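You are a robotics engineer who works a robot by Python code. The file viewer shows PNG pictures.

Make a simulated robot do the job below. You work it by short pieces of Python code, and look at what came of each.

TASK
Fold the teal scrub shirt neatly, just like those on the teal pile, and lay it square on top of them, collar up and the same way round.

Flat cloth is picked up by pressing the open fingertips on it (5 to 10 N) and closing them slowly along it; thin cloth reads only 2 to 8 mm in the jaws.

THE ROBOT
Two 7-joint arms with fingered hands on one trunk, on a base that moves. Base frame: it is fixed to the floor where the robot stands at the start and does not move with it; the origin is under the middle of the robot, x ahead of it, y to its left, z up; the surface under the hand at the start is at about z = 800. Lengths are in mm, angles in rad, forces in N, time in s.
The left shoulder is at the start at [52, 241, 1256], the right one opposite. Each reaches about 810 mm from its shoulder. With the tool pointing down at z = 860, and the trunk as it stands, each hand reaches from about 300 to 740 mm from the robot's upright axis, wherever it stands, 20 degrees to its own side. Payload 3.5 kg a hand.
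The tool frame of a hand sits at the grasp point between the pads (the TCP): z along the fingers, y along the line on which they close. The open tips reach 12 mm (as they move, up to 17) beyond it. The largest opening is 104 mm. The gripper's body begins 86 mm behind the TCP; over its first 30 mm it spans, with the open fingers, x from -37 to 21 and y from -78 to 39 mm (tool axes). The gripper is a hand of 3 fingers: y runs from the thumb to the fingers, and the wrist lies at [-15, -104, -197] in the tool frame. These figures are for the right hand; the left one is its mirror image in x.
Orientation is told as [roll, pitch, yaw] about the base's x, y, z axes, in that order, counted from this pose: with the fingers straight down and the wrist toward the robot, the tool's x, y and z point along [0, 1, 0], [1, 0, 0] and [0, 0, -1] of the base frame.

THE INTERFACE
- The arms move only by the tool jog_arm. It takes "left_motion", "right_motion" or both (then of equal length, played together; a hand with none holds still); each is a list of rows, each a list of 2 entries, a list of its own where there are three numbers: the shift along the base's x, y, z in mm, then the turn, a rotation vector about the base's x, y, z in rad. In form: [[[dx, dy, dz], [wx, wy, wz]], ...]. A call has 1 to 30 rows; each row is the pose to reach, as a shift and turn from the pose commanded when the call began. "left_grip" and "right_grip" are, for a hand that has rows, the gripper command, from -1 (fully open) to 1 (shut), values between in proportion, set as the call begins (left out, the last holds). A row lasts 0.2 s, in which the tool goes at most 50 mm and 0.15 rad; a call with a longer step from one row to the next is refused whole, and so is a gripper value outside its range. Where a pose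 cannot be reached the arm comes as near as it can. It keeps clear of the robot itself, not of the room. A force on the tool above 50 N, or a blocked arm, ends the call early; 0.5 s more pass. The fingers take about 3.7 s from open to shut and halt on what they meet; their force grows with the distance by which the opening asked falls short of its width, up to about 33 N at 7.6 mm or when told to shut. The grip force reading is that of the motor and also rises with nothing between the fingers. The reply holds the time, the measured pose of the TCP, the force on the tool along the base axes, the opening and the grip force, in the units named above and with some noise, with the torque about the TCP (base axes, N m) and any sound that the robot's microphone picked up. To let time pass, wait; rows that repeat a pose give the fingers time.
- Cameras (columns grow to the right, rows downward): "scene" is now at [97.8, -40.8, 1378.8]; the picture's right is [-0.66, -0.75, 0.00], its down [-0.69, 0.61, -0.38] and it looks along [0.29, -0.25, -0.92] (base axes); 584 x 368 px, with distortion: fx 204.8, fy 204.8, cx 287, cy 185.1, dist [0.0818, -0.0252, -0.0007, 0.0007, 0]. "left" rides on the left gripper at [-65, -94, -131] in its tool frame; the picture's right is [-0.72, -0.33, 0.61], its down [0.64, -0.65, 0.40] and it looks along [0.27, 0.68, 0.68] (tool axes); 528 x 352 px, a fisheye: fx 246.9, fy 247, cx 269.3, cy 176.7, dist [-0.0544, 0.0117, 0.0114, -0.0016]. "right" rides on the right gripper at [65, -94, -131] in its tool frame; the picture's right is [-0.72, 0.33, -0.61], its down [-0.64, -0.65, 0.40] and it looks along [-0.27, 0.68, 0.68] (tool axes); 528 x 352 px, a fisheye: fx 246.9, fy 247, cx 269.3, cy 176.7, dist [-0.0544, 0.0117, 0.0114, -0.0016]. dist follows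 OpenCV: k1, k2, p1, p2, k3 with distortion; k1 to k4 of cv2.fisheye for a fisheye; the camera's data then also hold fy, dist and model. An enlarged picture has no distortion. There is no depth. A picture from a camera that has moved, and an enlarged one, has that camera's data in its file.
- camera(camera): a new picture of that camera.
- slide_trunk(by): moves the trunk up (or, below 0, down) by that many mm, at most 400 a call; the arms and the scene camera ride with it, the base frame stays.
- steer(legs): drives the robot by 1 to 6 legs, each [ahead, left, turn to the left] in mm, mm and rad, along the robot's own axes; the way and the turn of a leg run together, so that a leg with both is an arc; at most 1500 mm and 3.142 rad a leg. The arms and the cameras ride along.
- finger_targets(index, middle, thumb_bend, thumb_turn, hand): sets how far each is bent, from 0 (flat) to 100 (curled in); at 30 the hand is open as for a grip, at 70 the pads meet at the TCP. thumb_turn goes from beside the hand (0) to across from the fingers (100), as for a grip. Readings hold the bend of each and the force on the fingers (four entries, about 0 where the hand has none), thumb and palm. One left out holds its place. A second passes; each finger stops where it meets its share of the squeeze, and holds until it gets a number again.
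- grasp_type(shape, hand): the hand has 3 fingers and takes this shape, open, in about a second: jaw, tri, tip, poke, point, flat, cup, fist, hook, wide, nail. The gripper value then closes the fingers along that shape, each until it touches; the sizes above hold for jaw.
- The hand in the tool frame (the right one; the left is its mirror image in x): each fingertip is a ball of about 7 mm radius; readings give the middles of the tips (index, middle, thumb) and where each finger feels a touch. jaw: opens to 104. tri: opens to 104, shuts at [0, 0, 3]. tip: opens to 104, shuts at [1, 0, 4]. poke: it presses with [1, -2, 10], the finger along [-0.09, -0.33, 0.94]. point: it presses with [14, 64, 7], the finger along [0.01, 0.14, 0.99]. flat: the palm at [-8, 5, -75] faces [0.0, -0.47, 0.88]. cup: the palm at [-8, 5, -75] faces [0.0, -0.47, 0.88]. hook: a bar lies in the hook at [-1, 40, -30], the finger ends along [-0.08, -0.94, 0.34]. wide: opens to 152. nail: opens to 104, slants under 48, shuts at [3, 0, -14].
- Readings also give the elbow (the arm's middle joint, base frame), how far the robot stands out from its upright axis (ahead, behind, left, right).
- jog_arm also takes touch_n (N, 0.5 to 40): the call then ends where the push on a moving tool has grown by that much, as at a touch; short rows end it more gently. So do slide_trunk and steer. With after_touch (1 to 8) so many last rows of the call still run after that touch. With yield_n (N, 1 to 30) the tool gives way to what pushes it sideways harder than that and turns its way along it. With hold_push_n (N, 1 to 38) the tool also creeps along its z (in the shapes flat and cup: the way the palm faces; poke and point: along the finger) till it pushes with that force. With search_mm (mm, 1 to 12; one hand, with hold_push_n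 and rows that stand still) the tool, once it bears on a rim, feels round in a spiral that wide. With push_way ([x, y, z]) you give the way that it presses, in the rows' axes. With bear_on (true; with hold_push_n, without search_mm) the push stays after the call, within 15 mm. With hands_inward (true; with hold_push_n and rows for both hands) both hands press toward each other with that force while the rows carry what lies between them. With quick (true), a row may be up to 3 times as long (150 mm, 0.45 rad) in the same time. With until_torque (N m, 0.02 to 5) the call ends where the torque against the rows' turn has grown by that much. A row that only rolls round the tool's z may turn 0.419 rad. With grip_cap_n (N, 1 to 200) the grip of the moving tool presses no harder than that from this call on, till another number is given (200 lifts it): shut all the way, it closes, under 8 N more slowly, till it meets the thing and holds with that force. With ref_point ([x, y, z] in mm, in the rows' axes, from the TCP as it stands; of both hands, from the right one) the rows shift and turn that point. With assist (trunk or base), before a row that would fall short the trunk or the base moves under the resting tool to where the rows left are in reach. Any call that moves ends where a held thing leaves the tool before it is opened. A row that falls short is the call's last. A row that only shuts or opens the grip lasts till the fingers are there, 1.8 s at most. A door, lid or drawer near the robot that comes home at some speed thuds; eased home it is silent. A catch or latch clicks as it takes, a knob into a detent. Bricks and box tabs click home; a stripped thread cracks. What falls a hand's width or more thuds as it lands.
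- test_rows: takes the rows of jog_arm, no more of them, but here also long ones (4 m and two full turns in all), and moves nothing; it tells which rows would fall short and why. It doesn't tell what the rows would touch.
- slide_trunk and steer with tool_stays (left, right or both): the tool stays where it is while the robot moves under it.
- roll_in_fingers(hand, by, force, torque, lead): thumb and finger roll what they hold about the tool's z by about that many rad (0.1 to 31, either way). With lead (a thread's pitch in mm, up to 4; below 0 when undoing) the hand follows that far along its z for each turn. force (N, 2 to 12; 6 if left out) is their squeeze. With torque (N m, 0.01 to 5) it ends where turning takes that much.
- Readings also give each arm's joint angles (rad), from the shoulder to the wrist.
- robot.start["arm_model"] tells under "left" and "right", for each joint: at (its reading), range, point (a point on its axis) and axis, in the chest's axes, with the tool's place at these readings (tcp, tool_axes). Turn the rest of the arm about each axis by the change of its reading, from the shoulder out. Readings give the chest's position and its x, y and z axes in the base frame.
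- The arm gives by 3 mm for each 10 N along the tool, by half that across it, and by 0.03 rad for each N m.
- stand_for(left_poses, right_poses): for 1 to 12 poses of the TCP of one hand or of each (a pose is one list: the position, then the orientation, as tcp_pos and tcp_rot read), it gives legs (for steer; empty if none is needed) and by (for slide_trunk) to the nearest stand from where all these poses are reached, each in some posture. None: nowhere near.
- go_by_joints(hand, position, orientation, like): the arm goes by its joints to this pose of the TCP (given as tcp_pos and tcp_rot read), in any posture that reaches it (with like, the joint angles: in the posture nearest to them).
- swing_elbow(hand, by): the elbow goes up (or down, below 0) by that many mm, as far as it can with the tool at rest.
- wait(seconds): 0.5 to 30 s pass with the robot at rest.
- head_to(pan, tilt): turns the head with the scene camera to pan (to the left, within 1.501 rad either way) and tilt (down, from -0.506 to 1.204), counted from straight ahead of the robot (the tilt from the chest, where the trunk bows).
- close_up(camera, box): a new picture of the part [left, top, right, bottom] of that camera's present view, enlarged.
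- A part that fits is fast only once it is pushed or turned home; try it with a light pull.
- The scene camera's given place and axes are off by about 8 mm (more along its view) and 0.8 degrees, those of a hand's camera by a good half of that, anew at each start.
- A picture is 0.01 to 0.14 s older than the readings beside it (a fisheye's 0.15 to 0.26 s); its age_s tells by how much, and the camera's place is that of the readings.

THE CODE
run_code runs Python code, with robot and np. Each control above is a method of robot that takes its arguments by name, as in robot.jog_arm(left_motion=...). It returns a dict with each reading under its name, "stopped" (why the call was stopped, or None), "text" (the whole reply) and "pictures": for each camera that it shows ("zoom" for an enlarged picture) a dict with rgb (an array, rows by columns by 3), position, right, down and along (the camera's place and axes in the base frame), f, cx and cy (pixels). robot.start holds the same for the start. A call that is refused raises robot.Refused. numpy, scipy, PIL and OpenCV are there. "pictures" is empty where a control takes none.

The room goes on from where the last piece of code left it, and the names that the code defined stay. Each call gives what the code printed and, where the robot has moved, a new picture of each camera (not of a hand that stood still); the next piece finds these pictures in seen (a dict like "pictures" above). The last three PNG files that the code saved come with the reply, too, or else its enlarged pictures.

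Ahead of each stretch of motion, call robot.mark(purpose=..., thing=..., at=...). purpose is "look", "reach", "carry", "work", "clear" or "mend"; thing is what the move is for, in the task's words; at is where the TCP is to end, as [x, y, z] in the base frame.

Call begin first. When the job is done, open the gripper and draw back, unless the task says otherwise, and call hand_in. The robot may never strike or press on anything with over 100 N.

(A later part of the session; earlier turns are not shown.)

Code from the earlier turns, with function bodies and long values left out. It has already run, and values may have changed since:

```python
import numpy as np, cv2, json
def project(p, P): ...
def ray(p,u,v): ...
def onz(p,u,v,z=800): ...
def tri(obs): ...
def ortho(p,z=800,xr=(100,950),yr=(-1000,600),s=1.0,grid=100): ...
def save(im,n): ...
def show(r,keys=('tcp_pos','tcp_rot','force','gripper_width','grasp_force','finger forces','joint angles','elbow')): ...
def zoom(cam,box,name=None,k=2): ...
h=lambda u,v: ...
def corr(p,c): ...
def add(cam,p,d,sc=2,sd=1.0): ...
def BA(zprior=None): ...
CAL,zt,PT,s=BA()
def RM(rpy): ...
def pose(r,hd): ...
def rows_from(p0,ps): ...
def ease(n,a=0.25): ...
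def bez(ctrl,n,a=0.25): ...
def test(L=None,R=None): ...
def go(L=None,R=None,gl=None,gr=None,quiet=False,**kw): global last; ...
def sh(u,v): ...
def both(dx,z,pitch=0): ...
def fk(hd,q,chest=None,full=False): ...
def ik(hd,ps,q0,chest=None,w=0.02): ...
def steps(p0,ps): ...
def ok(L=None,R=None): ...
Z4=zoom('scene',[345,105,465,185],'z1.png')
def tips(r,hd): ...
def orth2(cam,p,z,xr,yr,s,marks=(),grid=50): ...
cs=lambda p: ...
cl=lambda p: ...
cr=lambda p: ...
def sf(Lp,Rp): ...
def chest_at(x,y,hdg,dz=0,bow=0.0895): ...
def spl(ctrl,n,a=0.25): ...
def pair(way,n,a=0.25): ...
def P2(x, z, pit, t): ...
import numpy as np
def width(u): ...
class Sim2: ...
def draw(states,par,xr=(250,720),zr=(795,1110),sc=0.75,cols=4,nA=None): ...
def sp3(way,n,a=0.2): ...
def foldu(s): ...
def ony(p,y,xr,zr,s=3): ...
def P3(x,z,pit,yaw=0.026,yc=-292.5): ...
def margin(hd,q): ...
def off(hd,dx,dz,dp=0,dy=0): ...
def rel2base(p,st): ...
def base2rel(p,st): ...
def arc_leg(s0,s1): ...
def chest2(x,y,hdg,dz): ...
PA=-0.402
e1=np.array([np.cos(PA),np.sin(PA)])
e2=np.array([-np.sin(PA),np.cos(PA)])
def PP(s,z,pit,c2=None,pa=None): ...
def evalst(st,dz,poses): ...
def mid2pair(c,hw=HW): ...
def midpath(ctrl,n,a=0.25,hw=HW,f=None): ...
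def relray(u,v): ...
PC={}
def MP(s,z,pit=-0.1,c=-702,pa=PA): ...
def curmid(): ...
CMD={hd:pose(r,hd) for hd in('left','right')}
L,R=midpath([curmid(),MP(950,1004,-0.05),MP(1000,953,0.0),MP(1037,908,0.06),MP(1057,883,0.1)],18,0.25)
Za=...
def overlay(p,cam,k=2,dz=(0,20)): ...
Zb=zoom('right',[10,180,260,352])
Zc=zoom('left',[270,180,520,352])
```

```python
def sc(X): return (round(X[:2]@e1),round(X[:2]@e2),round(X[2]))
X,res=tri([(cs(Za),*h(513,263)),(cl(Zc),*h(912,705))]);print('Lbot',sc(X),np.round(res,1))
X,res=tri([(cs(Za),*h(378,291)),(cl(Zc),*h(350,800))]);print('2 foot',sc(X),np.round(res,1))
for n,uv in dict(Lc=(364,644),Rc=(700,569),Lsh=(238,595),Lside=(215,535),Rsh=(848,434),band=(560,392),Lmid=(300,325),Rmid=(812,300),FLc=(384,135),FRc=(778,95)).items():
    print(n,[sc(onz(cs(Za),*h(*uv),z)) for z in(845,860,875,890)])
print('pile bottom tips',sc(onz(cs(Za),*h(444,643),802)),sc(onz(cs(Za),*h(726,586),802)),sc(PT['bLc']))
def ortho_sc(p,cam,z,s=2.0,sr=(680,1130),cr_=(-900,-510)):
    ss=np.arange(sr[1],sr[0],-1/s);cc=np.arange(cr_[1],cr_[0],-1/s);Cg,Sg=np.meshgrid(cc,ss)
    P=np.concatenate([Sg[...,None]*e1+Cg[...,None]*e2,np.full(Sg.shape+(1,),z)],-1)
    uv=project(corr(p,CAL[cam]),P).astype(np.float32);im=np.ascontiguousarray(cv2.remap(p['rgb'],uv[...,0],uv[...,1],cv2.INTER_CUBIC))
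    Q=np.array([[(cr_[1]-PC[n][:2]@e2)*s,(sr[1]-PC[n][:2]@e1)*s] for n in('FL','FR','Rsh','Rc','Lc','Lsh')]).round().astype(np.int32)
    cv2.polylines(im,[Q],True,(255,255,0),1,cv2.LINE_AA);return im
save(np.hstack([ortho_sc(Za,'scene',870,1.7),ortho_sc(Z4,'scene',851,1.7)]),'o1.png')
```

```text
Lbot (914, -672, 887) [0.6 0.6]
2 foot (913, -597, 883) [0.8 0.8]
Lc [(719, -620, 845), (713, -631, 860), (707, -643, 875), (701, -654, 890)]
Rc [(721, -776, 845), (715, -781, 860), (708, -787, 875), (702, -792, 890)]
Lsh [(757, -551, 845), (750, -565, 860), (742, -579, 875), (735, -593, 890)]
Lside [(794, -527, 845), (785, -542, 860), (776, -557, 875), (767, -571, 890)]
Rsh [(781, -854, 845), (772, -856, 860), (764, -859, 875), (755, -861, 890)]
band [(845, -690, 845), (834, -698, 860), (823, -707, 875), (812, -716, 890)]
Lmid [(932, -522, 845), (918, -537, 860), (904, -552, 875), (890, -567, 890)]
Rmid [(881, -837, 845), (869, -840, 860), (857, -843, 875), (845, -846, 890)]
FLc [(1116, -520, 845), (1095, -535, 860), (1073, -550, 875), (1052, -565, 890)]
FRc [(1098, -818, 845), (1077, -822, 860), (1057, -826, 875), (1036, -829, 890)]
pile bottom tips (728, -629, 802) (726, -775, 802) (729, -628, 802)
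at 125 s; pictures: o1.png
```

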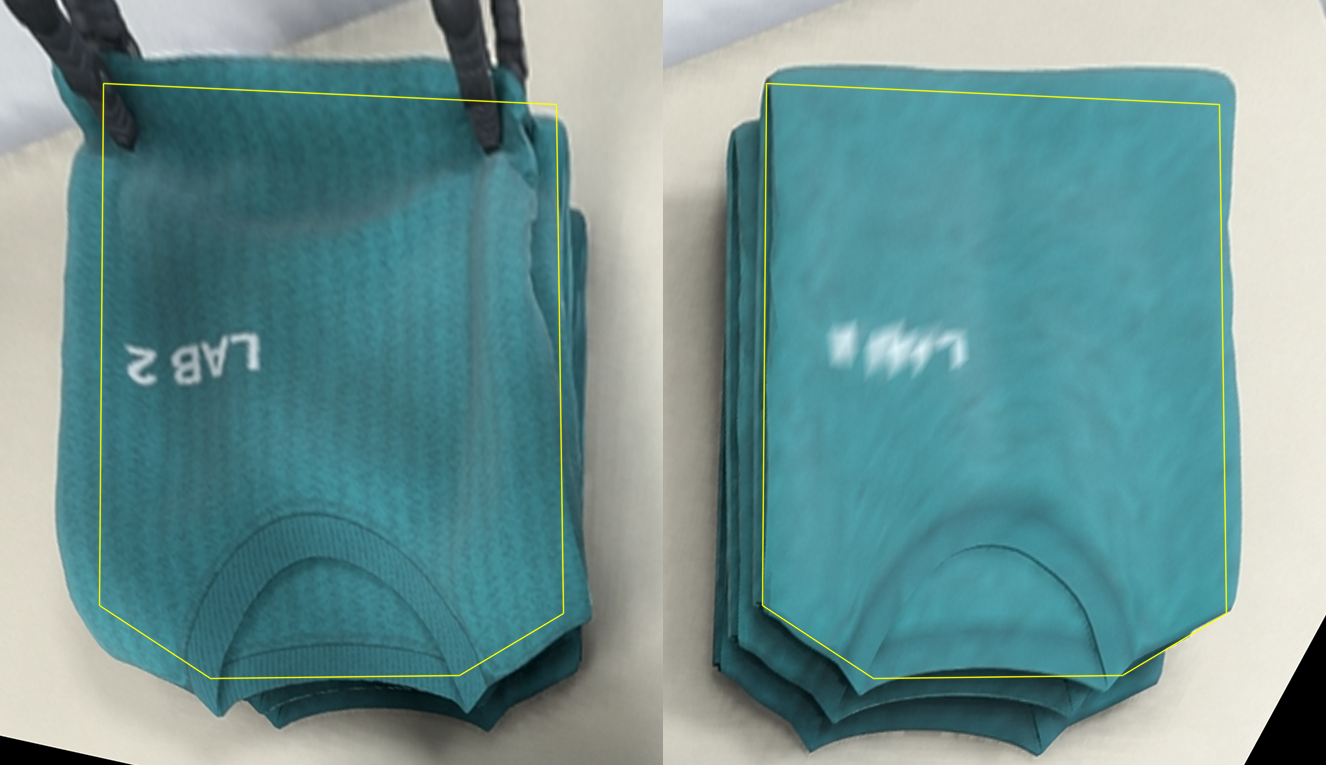

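```python
robot.mark(purpose='carry',thing='folded teal scrub shirt, square it on the teal pile',at=[749,-973,886])
L,R=midpath([curmid(),MP(1063,888,0.08,c=-705),MP(1071,886,0.05,c=-708)],5,0.3)
if ok(L,R):
    r=go(L,R)
    Za=zoom('scene',[50,110,270,310],'z1.png');save(ortho_sc(Za,'scene',870,1.7),'o1.png')
```

```text
TEST ['every row is in reach']
t 126.3 stopped None robot [-25.0, -998.3, -0.203] trunk [-193.0, 561.0] chest [55.7, -1012.4, 1099.4]
  left tcp_pos=[750.0, -973.2, 885.6] | tcp_rot=[-0.003, 0.051, -0.4] | force=[-0.5, 0.3, 0.8] | gripper_width=0.0 | grasp_force=33.1 | finger forces=[0.1, 0.1, 0.0, 0.1, 0.0, 0.0] | joint angles=[1.552, 0.19, -0.784, 0.705, 0.759, -1.222, 0.127] | elbow=[420.0, -804.0, 1040.0]
  right tcp_pos=[667.2, -1168.0, 885.9] | tcp_rot=[-0.005, 0.047, -0.4] | force=[-0.3, 1.5, 2.3] | gripper_width=0.0 | grasp_force=33.7 | finger forces=[0.1, 0.1, 0.1, 0.1, 0.0, 0.1] | joint angles=[1.772, -0.021, -1.531, 0.784, 1.0, -1.272, 1.077] | elbow=[329.0, -1278.0, 1087.0]
  > left joints allow a turn about the tool's z of: [0.349, -0.698]
  > right joints allow a turn about the tool's z of: [0.349, -1.047]
  > stops so far: 1
at 126 s; pictures: scene, right, left, z1.png, o1.png
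```

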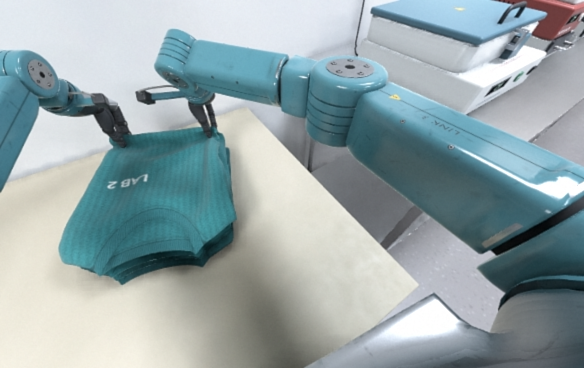

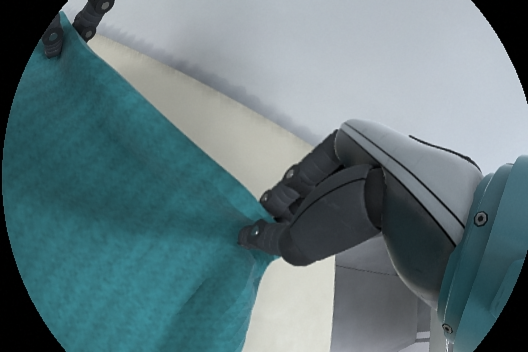

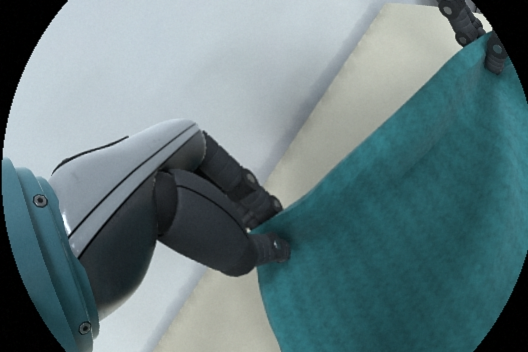

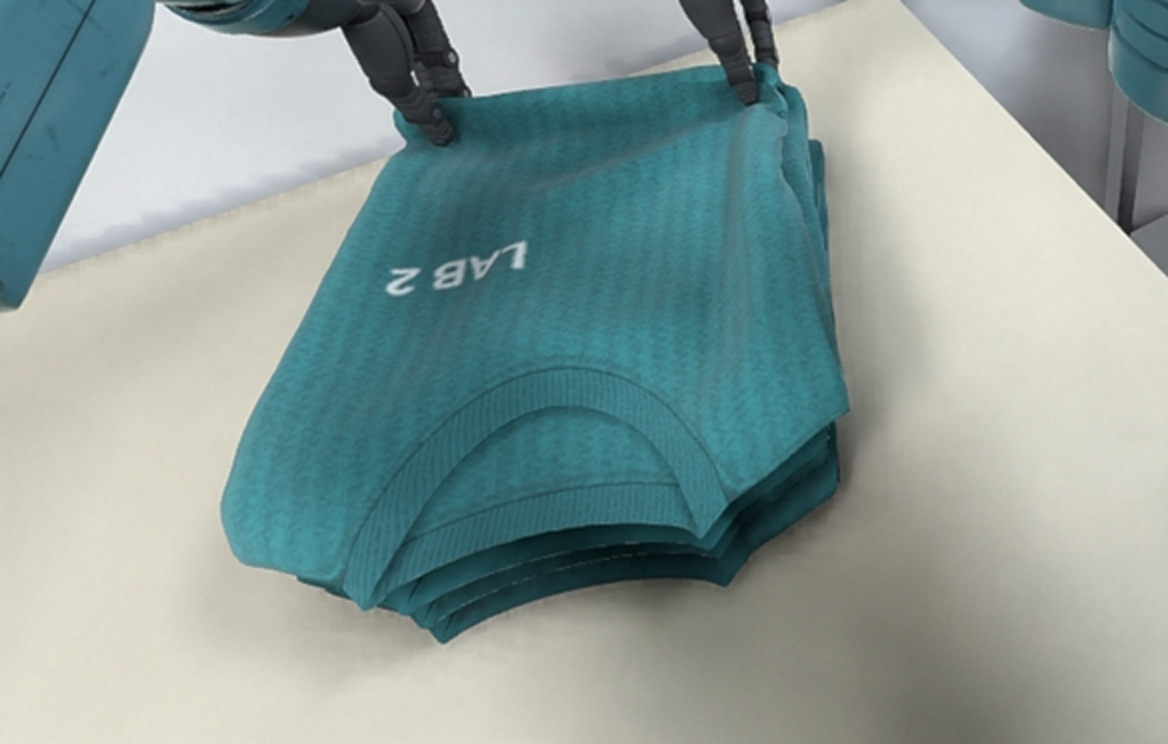

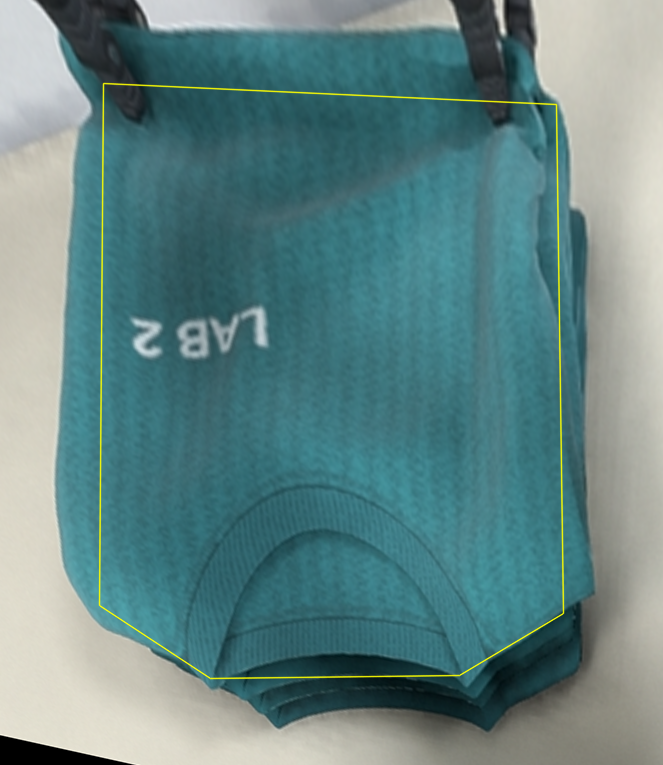

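```python
robot.mark(purpose='clear',thing='folded teal scrub shirt, let go on the pile',at=[763,-979,891])
L,R=midpath([curmid(),MP(1077,889,0.02,c=-708),MP(1086,892,-0.03,c=-708)],7,0.3)
if ok(L,R):
    r=go(L,R,gl=0.3,gr=0.3)
    Za=zoom('scene',[80,95,260,215],'z1.png')
```

```text
TEST ['every row is in reach']
t 128.2 stopped None robot [-25.0, -998.3, -0.203] trunk [-193.0, 561.0] chest [56.0, -1012.5, 1099.4]
  left tcp_pos=[763.9, -979.5, 891.4] | tcp_rot=[-0.005, -0.028, -0.4] | force=[-0.1, 0.1, 0.1] | gripper_width=38.0 | grasp_force=0.2 | finger forces=[0.0, 0.0, 0.0, 0.0, 0.0, 0.0] | joint angles=[1.541, 0.192, -0.773, 0.714, 0.742, -1.143, 0.131] | elbow=[420.0, -803.0, 1038.0]
  right tcp_pos=[681.1, -1174.1, 890.9] | tcp_rot=[-0.007, -0.03, -0.4] | force=[0.1, 0.8, 0.8] | gripper_width=36.3 | grasp_force=0.2 | finger forces=[0.0, 0.0, 0.1, 0.1, 0.1, 0.0] | joint angles=[1.775, -0.021, -1.55, 0.784, 0.941, -1.229, 1.107] | elbow=[329.0, -1278.0, 1087.0]
  > left joints allow a turn about the tool's z of: [0.349, -0.873]
  > right joints allow a turn about the tool's z of: [0.349, -1.047]
  > stops so far: 1
at 128 s; pictures: scene, right, left, z1.png
```

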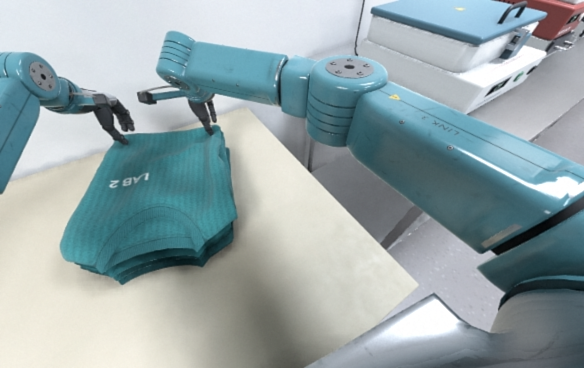

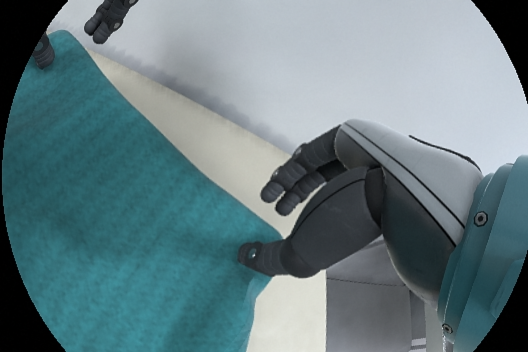

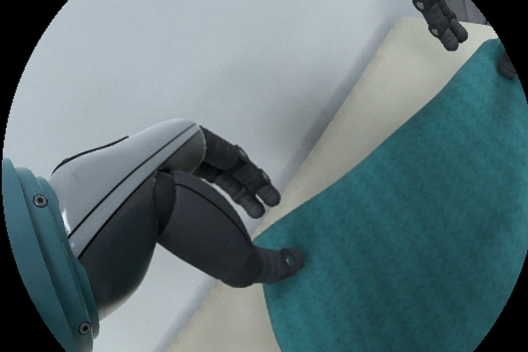

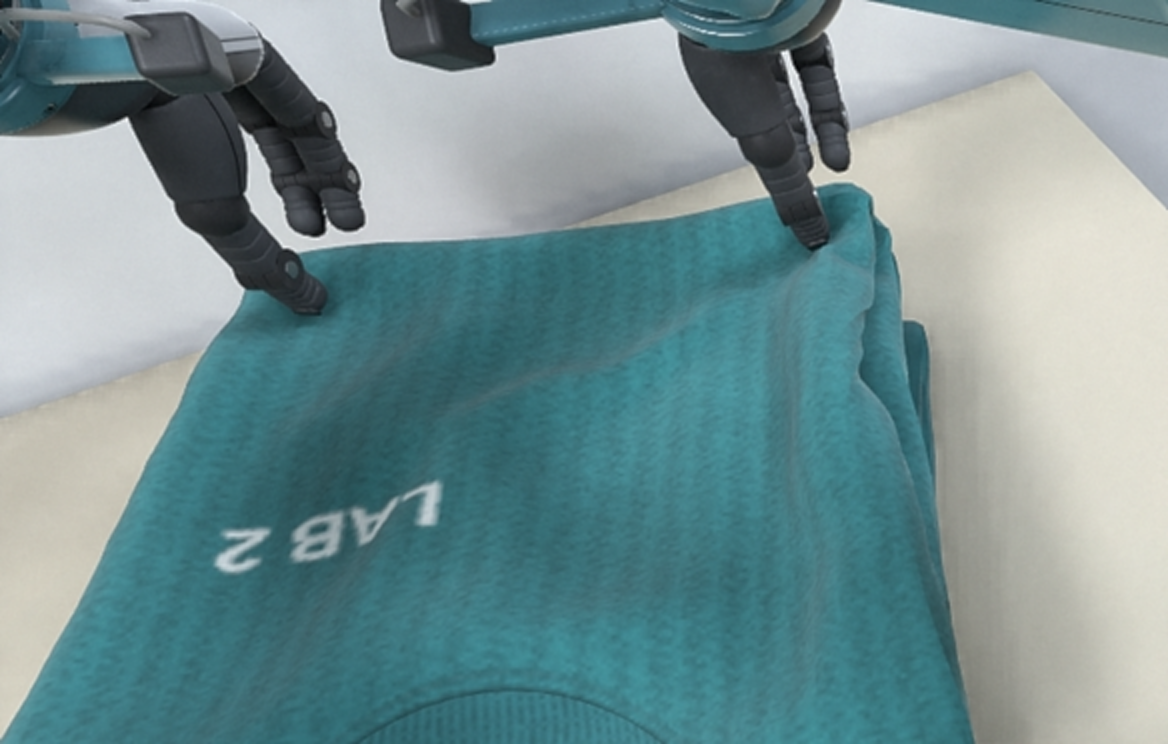

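```python
def HP(s,c,z,pit,yaw=PA): return np.r_[s*e1+c*e2,z,0,pit,yaw]
a=HP(900,-440,1000,-0.2);b=HP(900,-970,1000,-0.2)
L=bez([CMD['left'],CMD['left']+[0,0,70,0,0,0],HP(1020,-560,990,-0.12),a],14,0.3)
R=bez([CMD['right'],CMD['right']+[0,0,70,0,0,0],HP(1020,-855,990,-0.12),b],14,0.3)
print(steps(CMD['left'],L))
robot.mark(purpose='clear',thing='folded teal scrub shirt on the teal pile',at=a[:3].round().tolist())
if ok(L,R):
    r=go(L,R)
    Za=zoom('scene',[50,110,270,310],'z1.png')
```

```text
(26.9, 0.02)
TEST ['every row is in reach']
t 131.6 stopped None robot [-25.0, -998.3, -0.203] trunk [-193.0, 561.0] chest [56.1, -1012.4, 1099.2]
  left tcp_pos=[655.9, -756.8, 999.6] | tcp_rot=[-0.005, -0.195, -0.403] | force=[0.4, -1.0, -0.3] | gripper_width=38.0 | grasp_force=0.0 | finger forces=[0.0, 0.1, 0.1, 0.0, 0.0, 0.0] | joint angles=[1.199, 0.981, -0.426, 1.696, 1.1, -1.375, 0.185] | elbow=[329.9, -574.0, 1015.0]
  right tcp_pos=[448.8, -1245.3, 999.1] | tcp_rot=[-0.002, -0.206, -0.398] | force=[1.1, 0.9, 0.3] | gripper_width=36.3 | grasp_force=0.1 | finger forces=[0.0, 0.0, 0.1, 0.0, 0.1, 0.0] | joint angles=[2.002, 0.703, -1.491, 2.265, 0.976, -1.765, 1.656] | elbow=[230.0, -1470.0, 1146.0]
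  > left joints allow a turn about the tool's z of: [1.571, -2.793]
  > right joints allow a turn about the tool's z of: [1.92, -4.363]
  > stops so far: 1
at 132 s; pictures: scene, right, left, z1.png
```

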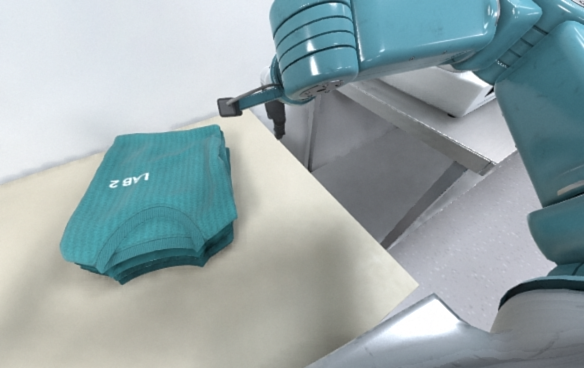

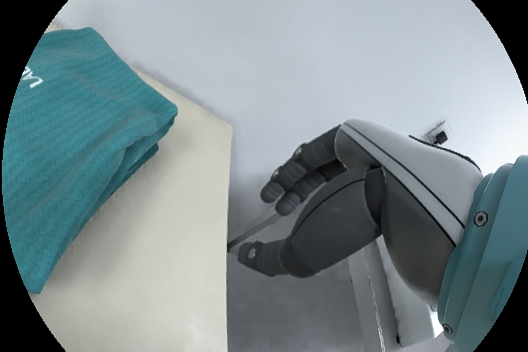

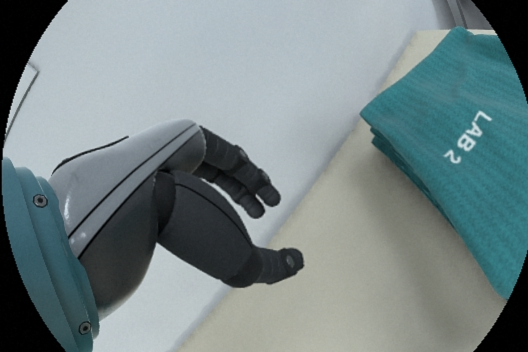

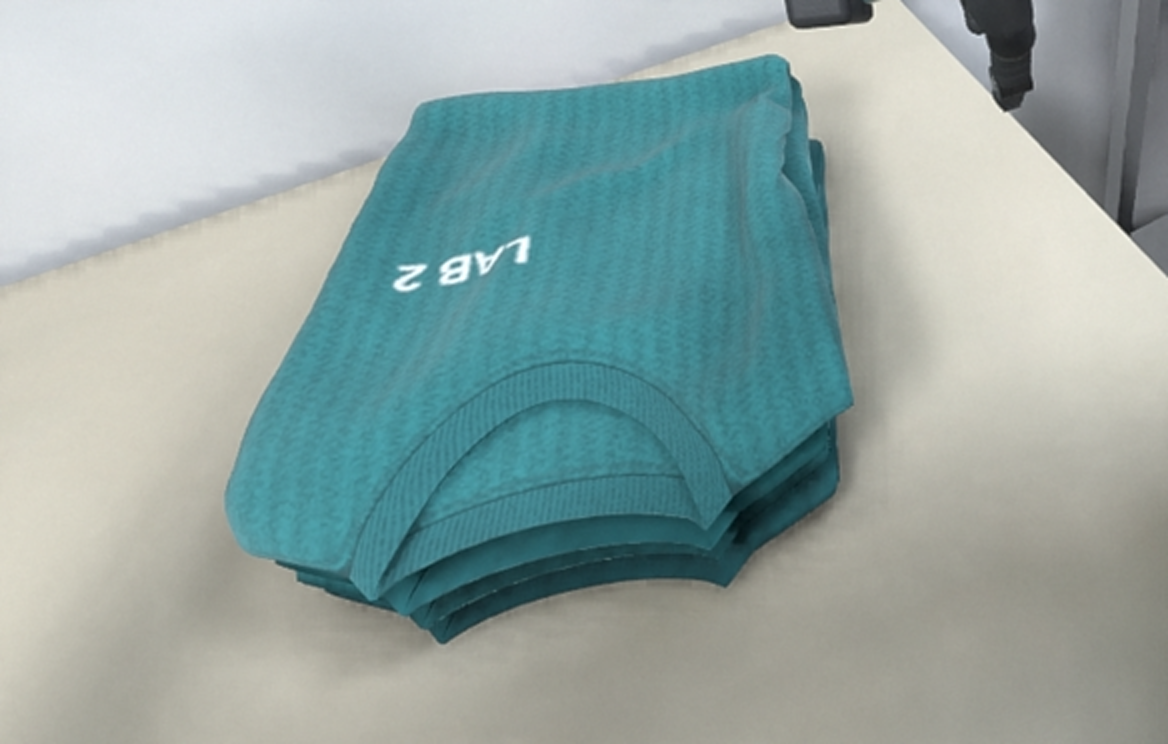

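```python
S21=seen['scene'];L21=seen['left'];R21=seen['right']
def view(p,cam,target,f=700,W=1100,Hh=700):
    q=corr(p,CAL[cam]);al=target-q['position'];al/=np.linalg.norm(al);rt=np.cross(al,[0,0,1.]);rt/=np.linalg.norm(rt);dn=np.cross(al,rt)
    U,V=np.meshgrid(np.arange(W)-W/2,np.arange(Hh)-Hh/2)
    P=q['position']+300*(al+U[...,None]/f*rt+V[...,None]/f*dn)
    uv=project(q,P).astype(np.float32)
    return cv2.remap(p['rgb'],uv[...,0],uv[...,1],cv2.INTER_CUBIC),dict(position=q['position'],right=rt,down=dn,along=al,f=f,cx=W/2,cy=Hh/2)
Zb=zoom('right',[60,70,200,250],'z2.png');Zc=zoom('left',[345,70,485,260],'z3.png')
tg=np.r_[920*e1-705*e2,870]
a,VL=view(L21,'left',tg,f=560,W=760,Hh=640);b,VR=view(R21,'right',tg,f=560,W=760,Hh=640)
save(np.hstack([a,b]),'o1.png')
```

```text
at 132 s; pictures: z2.png, z3.png, o1.png
```

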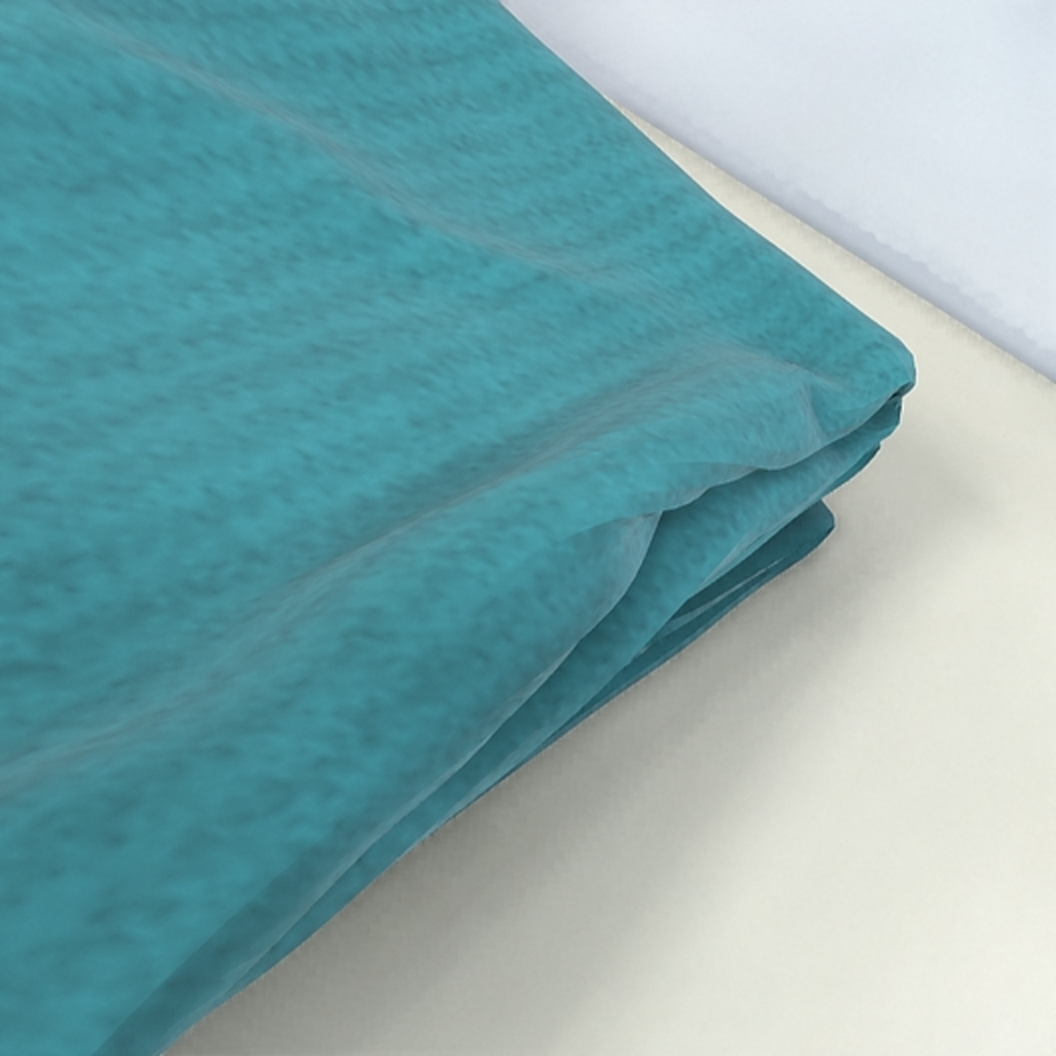

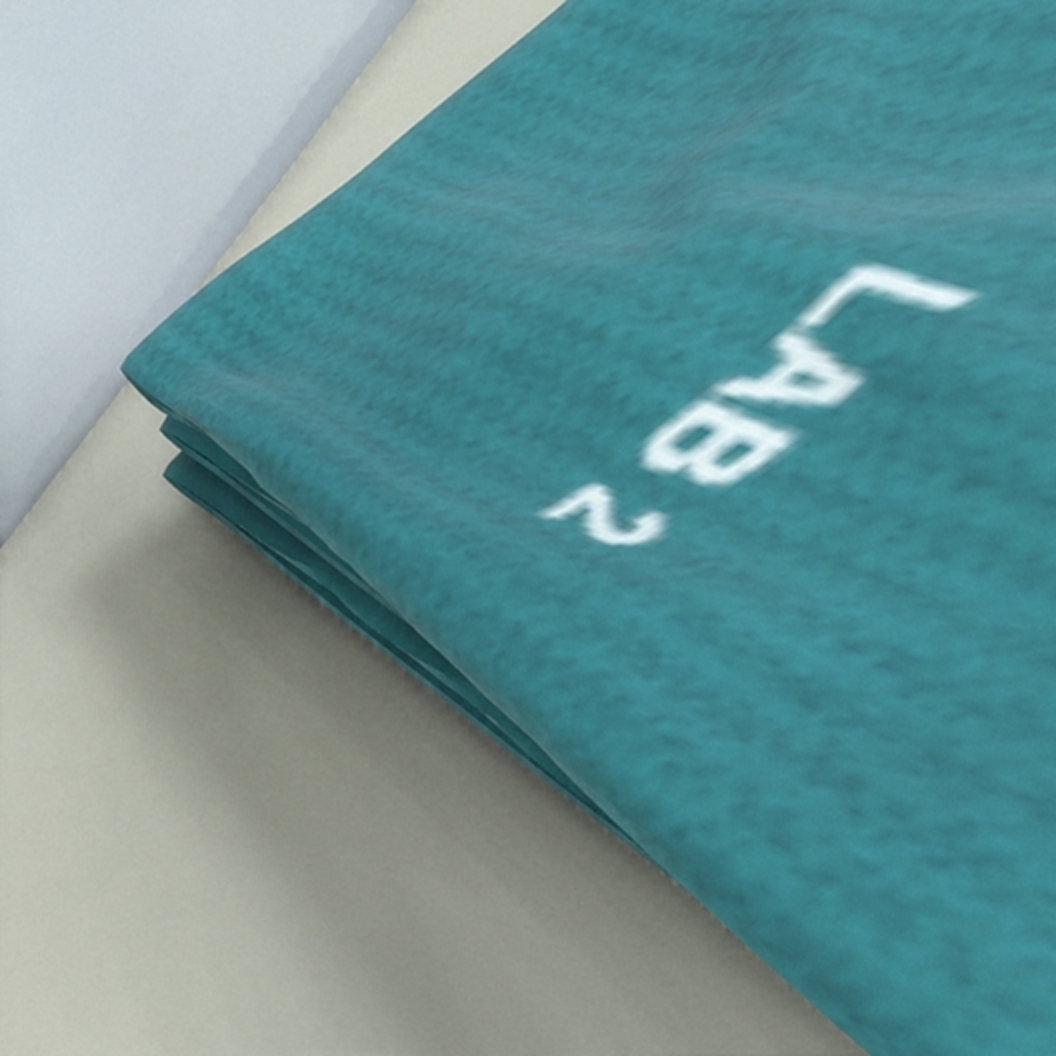

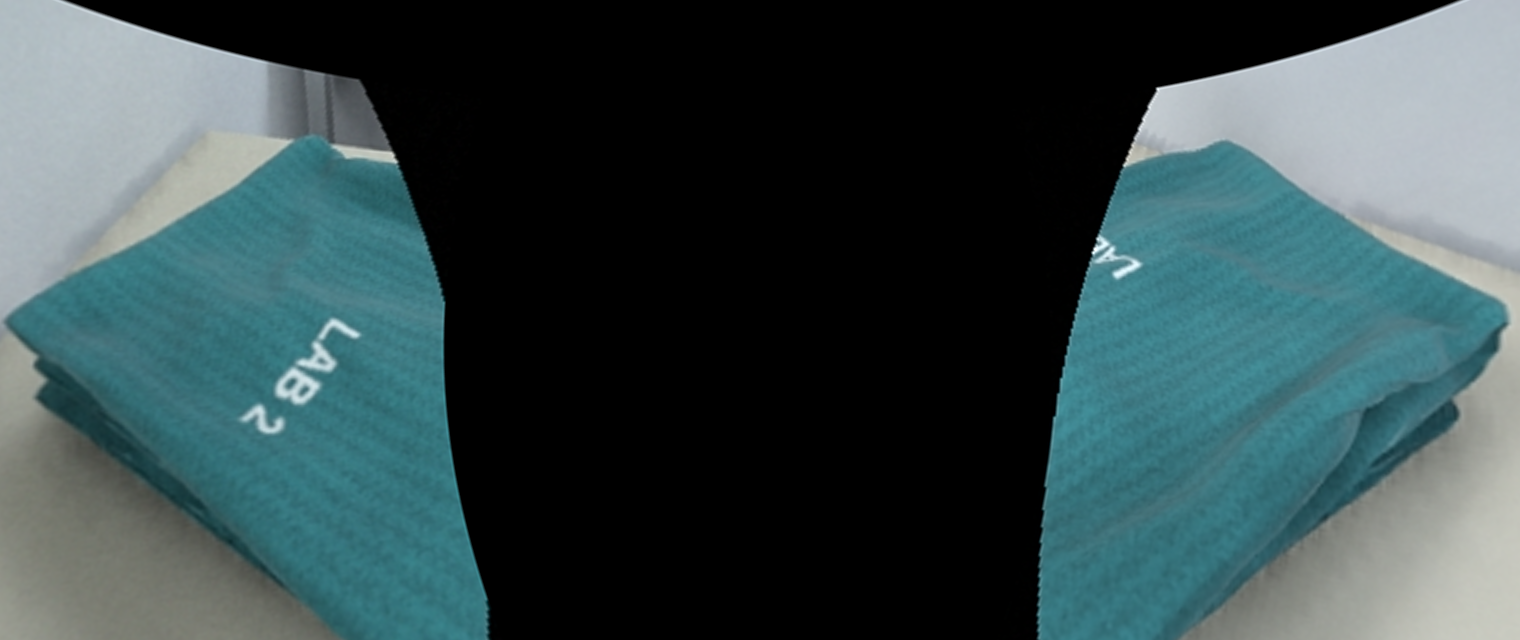

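```python
for n,o in dict(FL=[(cs(Za),*h(420,104)),(cl(Zc),*h(122,369))],FR=[(cs(Za),*h(783,58)),(cr(Zb),*h(911,362)),(VL,314,136)],Rsh=[(cs(Za),*h(852,405)),(cr(R21),40,293)],Lbot=[(cs(Za),*h(528,237)),(cl(Zc),*h(860,266))],bump=[(cs(Za),*h(785,176)),(cr(Zb),*h(660,512))],pileFL=[(cl(Zc),*h(160,429)),(cs(Z4),*h(163,85))]).items():
    X,res=tri(o);print(n,sc(X),np.round(res,1))
for n,uv in dict(Lc=(372,601),Rc=(704,530),Lsh=(245,553),Lside=(224,500)).items(): print(n,[sc(onz(cs(Za),*h(*uv),z)) for z in(855,865,875)])
print({n:sc(v) for n,v in PC.items()})
print('pile bottom tips',sc(onz(cs(Za),*h(444,643),802)),sc(onz(cs(Za),*h(726,586),802)))
save(np.hstack([ortho_sc(Za,'scene',878,1.5),ortho_sc(Z4,'scene',851,1.5)]),'o1.png')
```

```text
FL (1094, -573, 881) [1.3 1.3]
FR (1075, -835, 894) [0.9 2.1 1.6]
Rsh (782, -862, 872) [0.8 0.8]
Lbot (934, -677, 886) [0.5 0.5]
bump (988, -824, 858) [1.2 1.2]
pileFL (1080, -570, 853) [0.5 0.5]
Lc [(736, -625, 855), (731, -633, 865), (726, -641, 875)]
Rc [(737, -780, 855), (732, -784, 865), (728, -787, 875)]
Lsh [(775, -556, 855), (769, -565, 865), (763, -575, 875)]
Lside [(808, -534, 855), (801, -544, 865), (795, -554, 875)]
{'FL': (1081, -570, 853), 'FR': (1069, -837, 859), 'Lsh': (774, -568, 850), 'Rsh': (770, -841, 853), 'Lc': (731, -633, 841), 'Rc': (733, -780, 842)}
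pile bottom tips (728, -629, 802) (726, -775, 802)
at 132 s; pictures: o1.png
```

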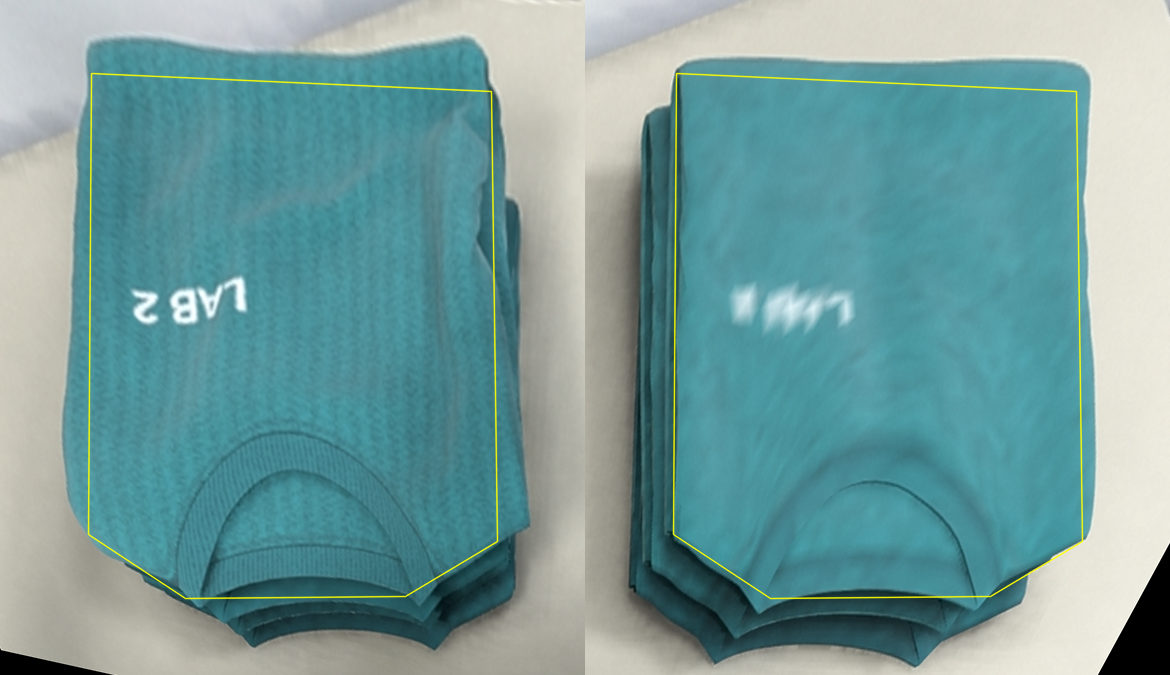

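```python
ZL2=zoom('left',[400,170,528,352],'z2.png');ZR2=zoom('right',[0,170,128,330],'z3.png')
def merge(ps,cam,z):
    out=None
    for p in ps:
        im=ortho_sc(p,cam,z,1.7);m=im.sum(-1)>0
        if out is None: out=im
        else: out[m]=im[m]
    return out
save(np.hstack([merge([L21,Zc,ZL2],'left',872),merge([R21,Zb,ZR2],'right',872)]),'o1.png')
print(sc(cl(L21)['position']),sc(cr(R21)['position']))
```

```text
(784, -504, 1110) (781, -906, 1108)
at 132 s; pictures: z2.png, z3.png, o1.png
```

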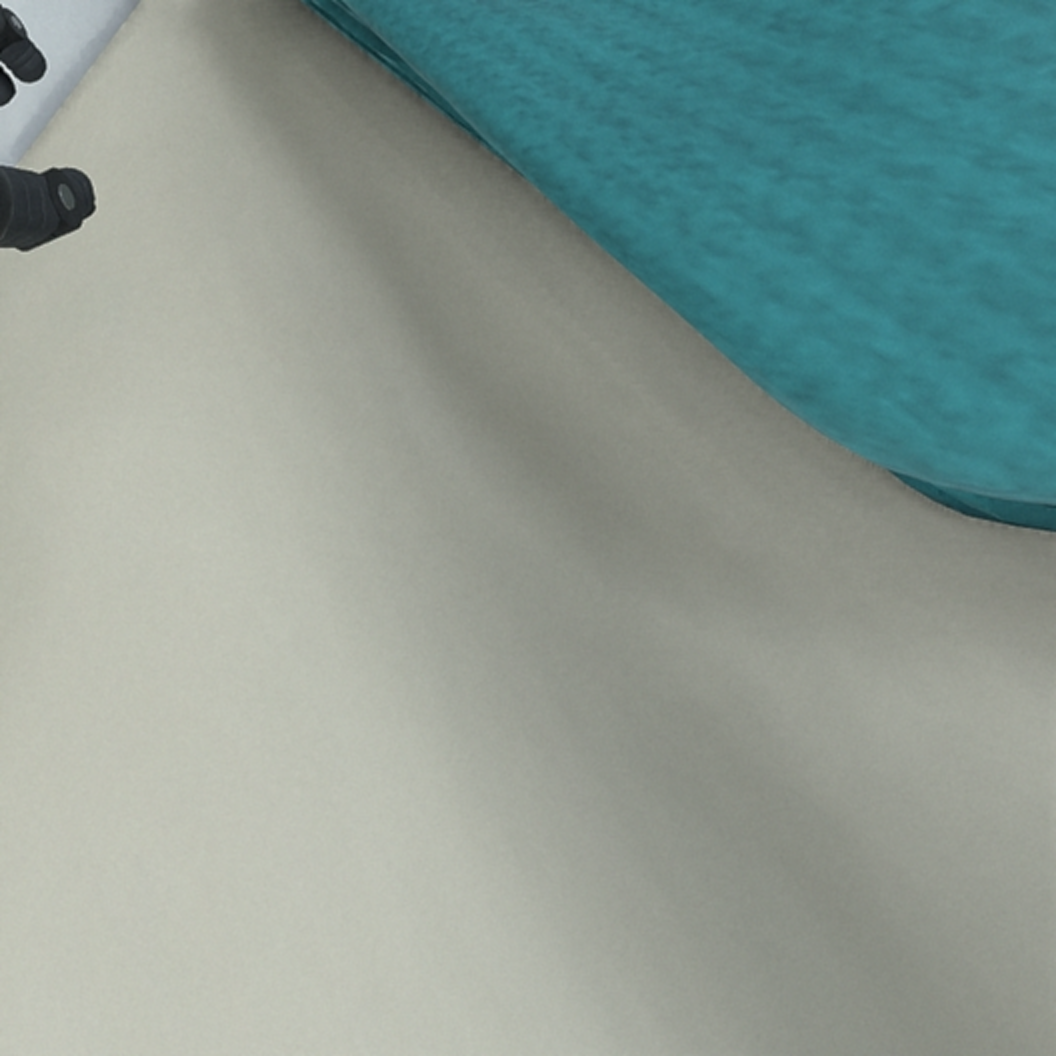

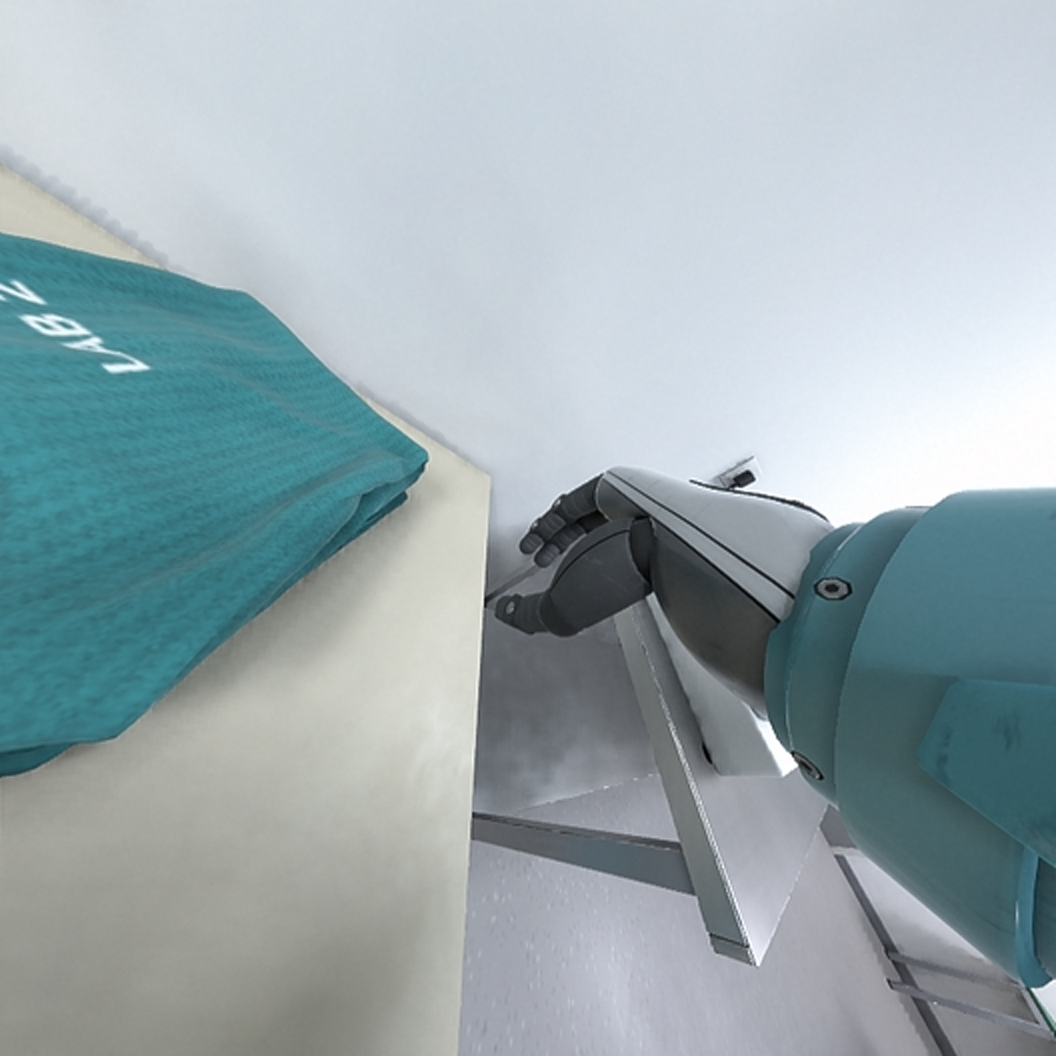

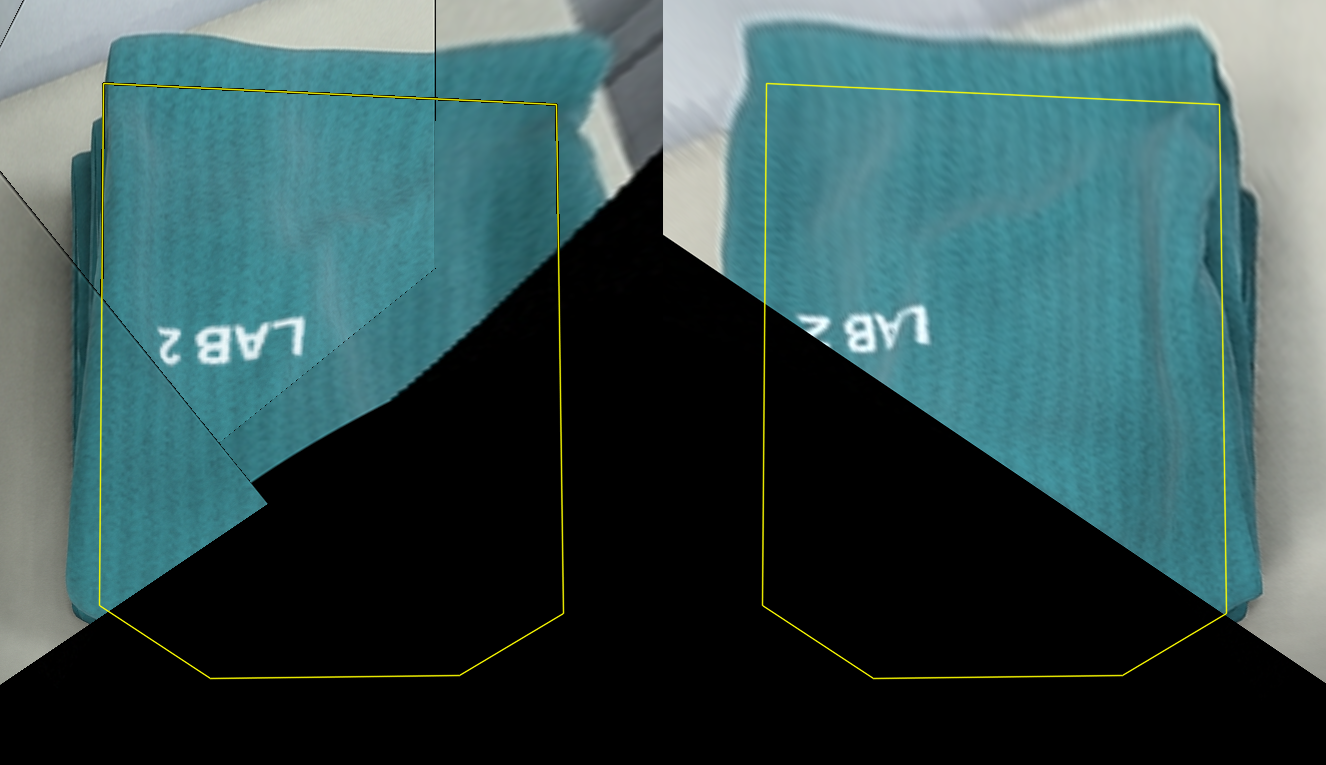

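```python
yl,yr=PA+0.12,PA-0.14
L=np.vstack([bez([CMD['left'],HP(840,-505,960,-0.05,yl),HP(832,-522,900,0,yl),HP(832,-528,866,0,yl)],10,0.3),bez([HP(832,-528,866,0,yl),HP(832,-564,866,0,yl)],9,0.25)])
R=np.vstack([bez([CMD['right'],HP(840,-905,960,-0.05,yr),HP(832,-890,900,0,yr),HP(832,-884,867,0,yr)],10,0.3),bez([HP(832,-884,867,0,yr),HP(832,-846,867,0,yr)],9,0.25)])
print(steps(CMD['left'],L),steps(CMD['right'],R))
robot.mark(purpose='work',thing='folded teal scrub shirt, square its shoulders with the teal pile',at=L[-1,:3].round().tolist())
if ok(L,R):
    r=go(L,R,gl=-0.08,gr=-0.08)
    Za=zoom('scene',[40,110,280,310],'z1.png');print([sc(t) for t in tips(r,'left')],[sc(t) for t in tips(r,'right')])
```

```text
(23.7, 0.04) (23.5, 0.042)
TEST ['every row is in reach']
t 135.9 stopped None robot [-25.0, -998.3, -0.203] trunk [-193.0, 561.0] chest [56.0, -1012.6, 1098.6]
  left tcp_pos=[545.6, -843.5, 865.8] | tcp_rot=[0.0, 0.0, -0.286] | force=[1.3, 3.9, 1.0] | gripper_width=55.4 | grasp_force=0.1 | finger forces=[0.1, 0.1, 0.1, 0.0, 3.8, 0.0] | joint angles=[0.925, 0.937, -0.604, 2.145, 0.799, -1.506, 0.735] | elbow=[308.0, -580.0, 962.0]
  right tcp_pos=[434.2, -1106.1, 867.4] | tcp_rot=[-0.011, -0.007, -0.536] | force=[-2.3, -5.0, 5.3] | gripper_width=56.4 | grasp_force=0.0 | finger forces=[0.0, 0.0, 0.0, 0.1, 4.2, 0.0] | joint angles=[1.915, 0.175, -1.773, 1.993, 1.056, -1.73, 2.15] | elbow=[317.0, -1336.0, 1122.0]
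  > left joints allow a turn about the tool's z of: [3.665, -2.094]
  > right joints allow a turn about the tool's z of: [1.222, -4.538]
  > stops so far: 1
[(867, -564, 863), (866, -548, 863), (796, -564, 862)] [(869, -847, 863), (865, -864, 864), (797, -847, 865)]
at 137 s; pictures: scene, right, left, z1.png
```

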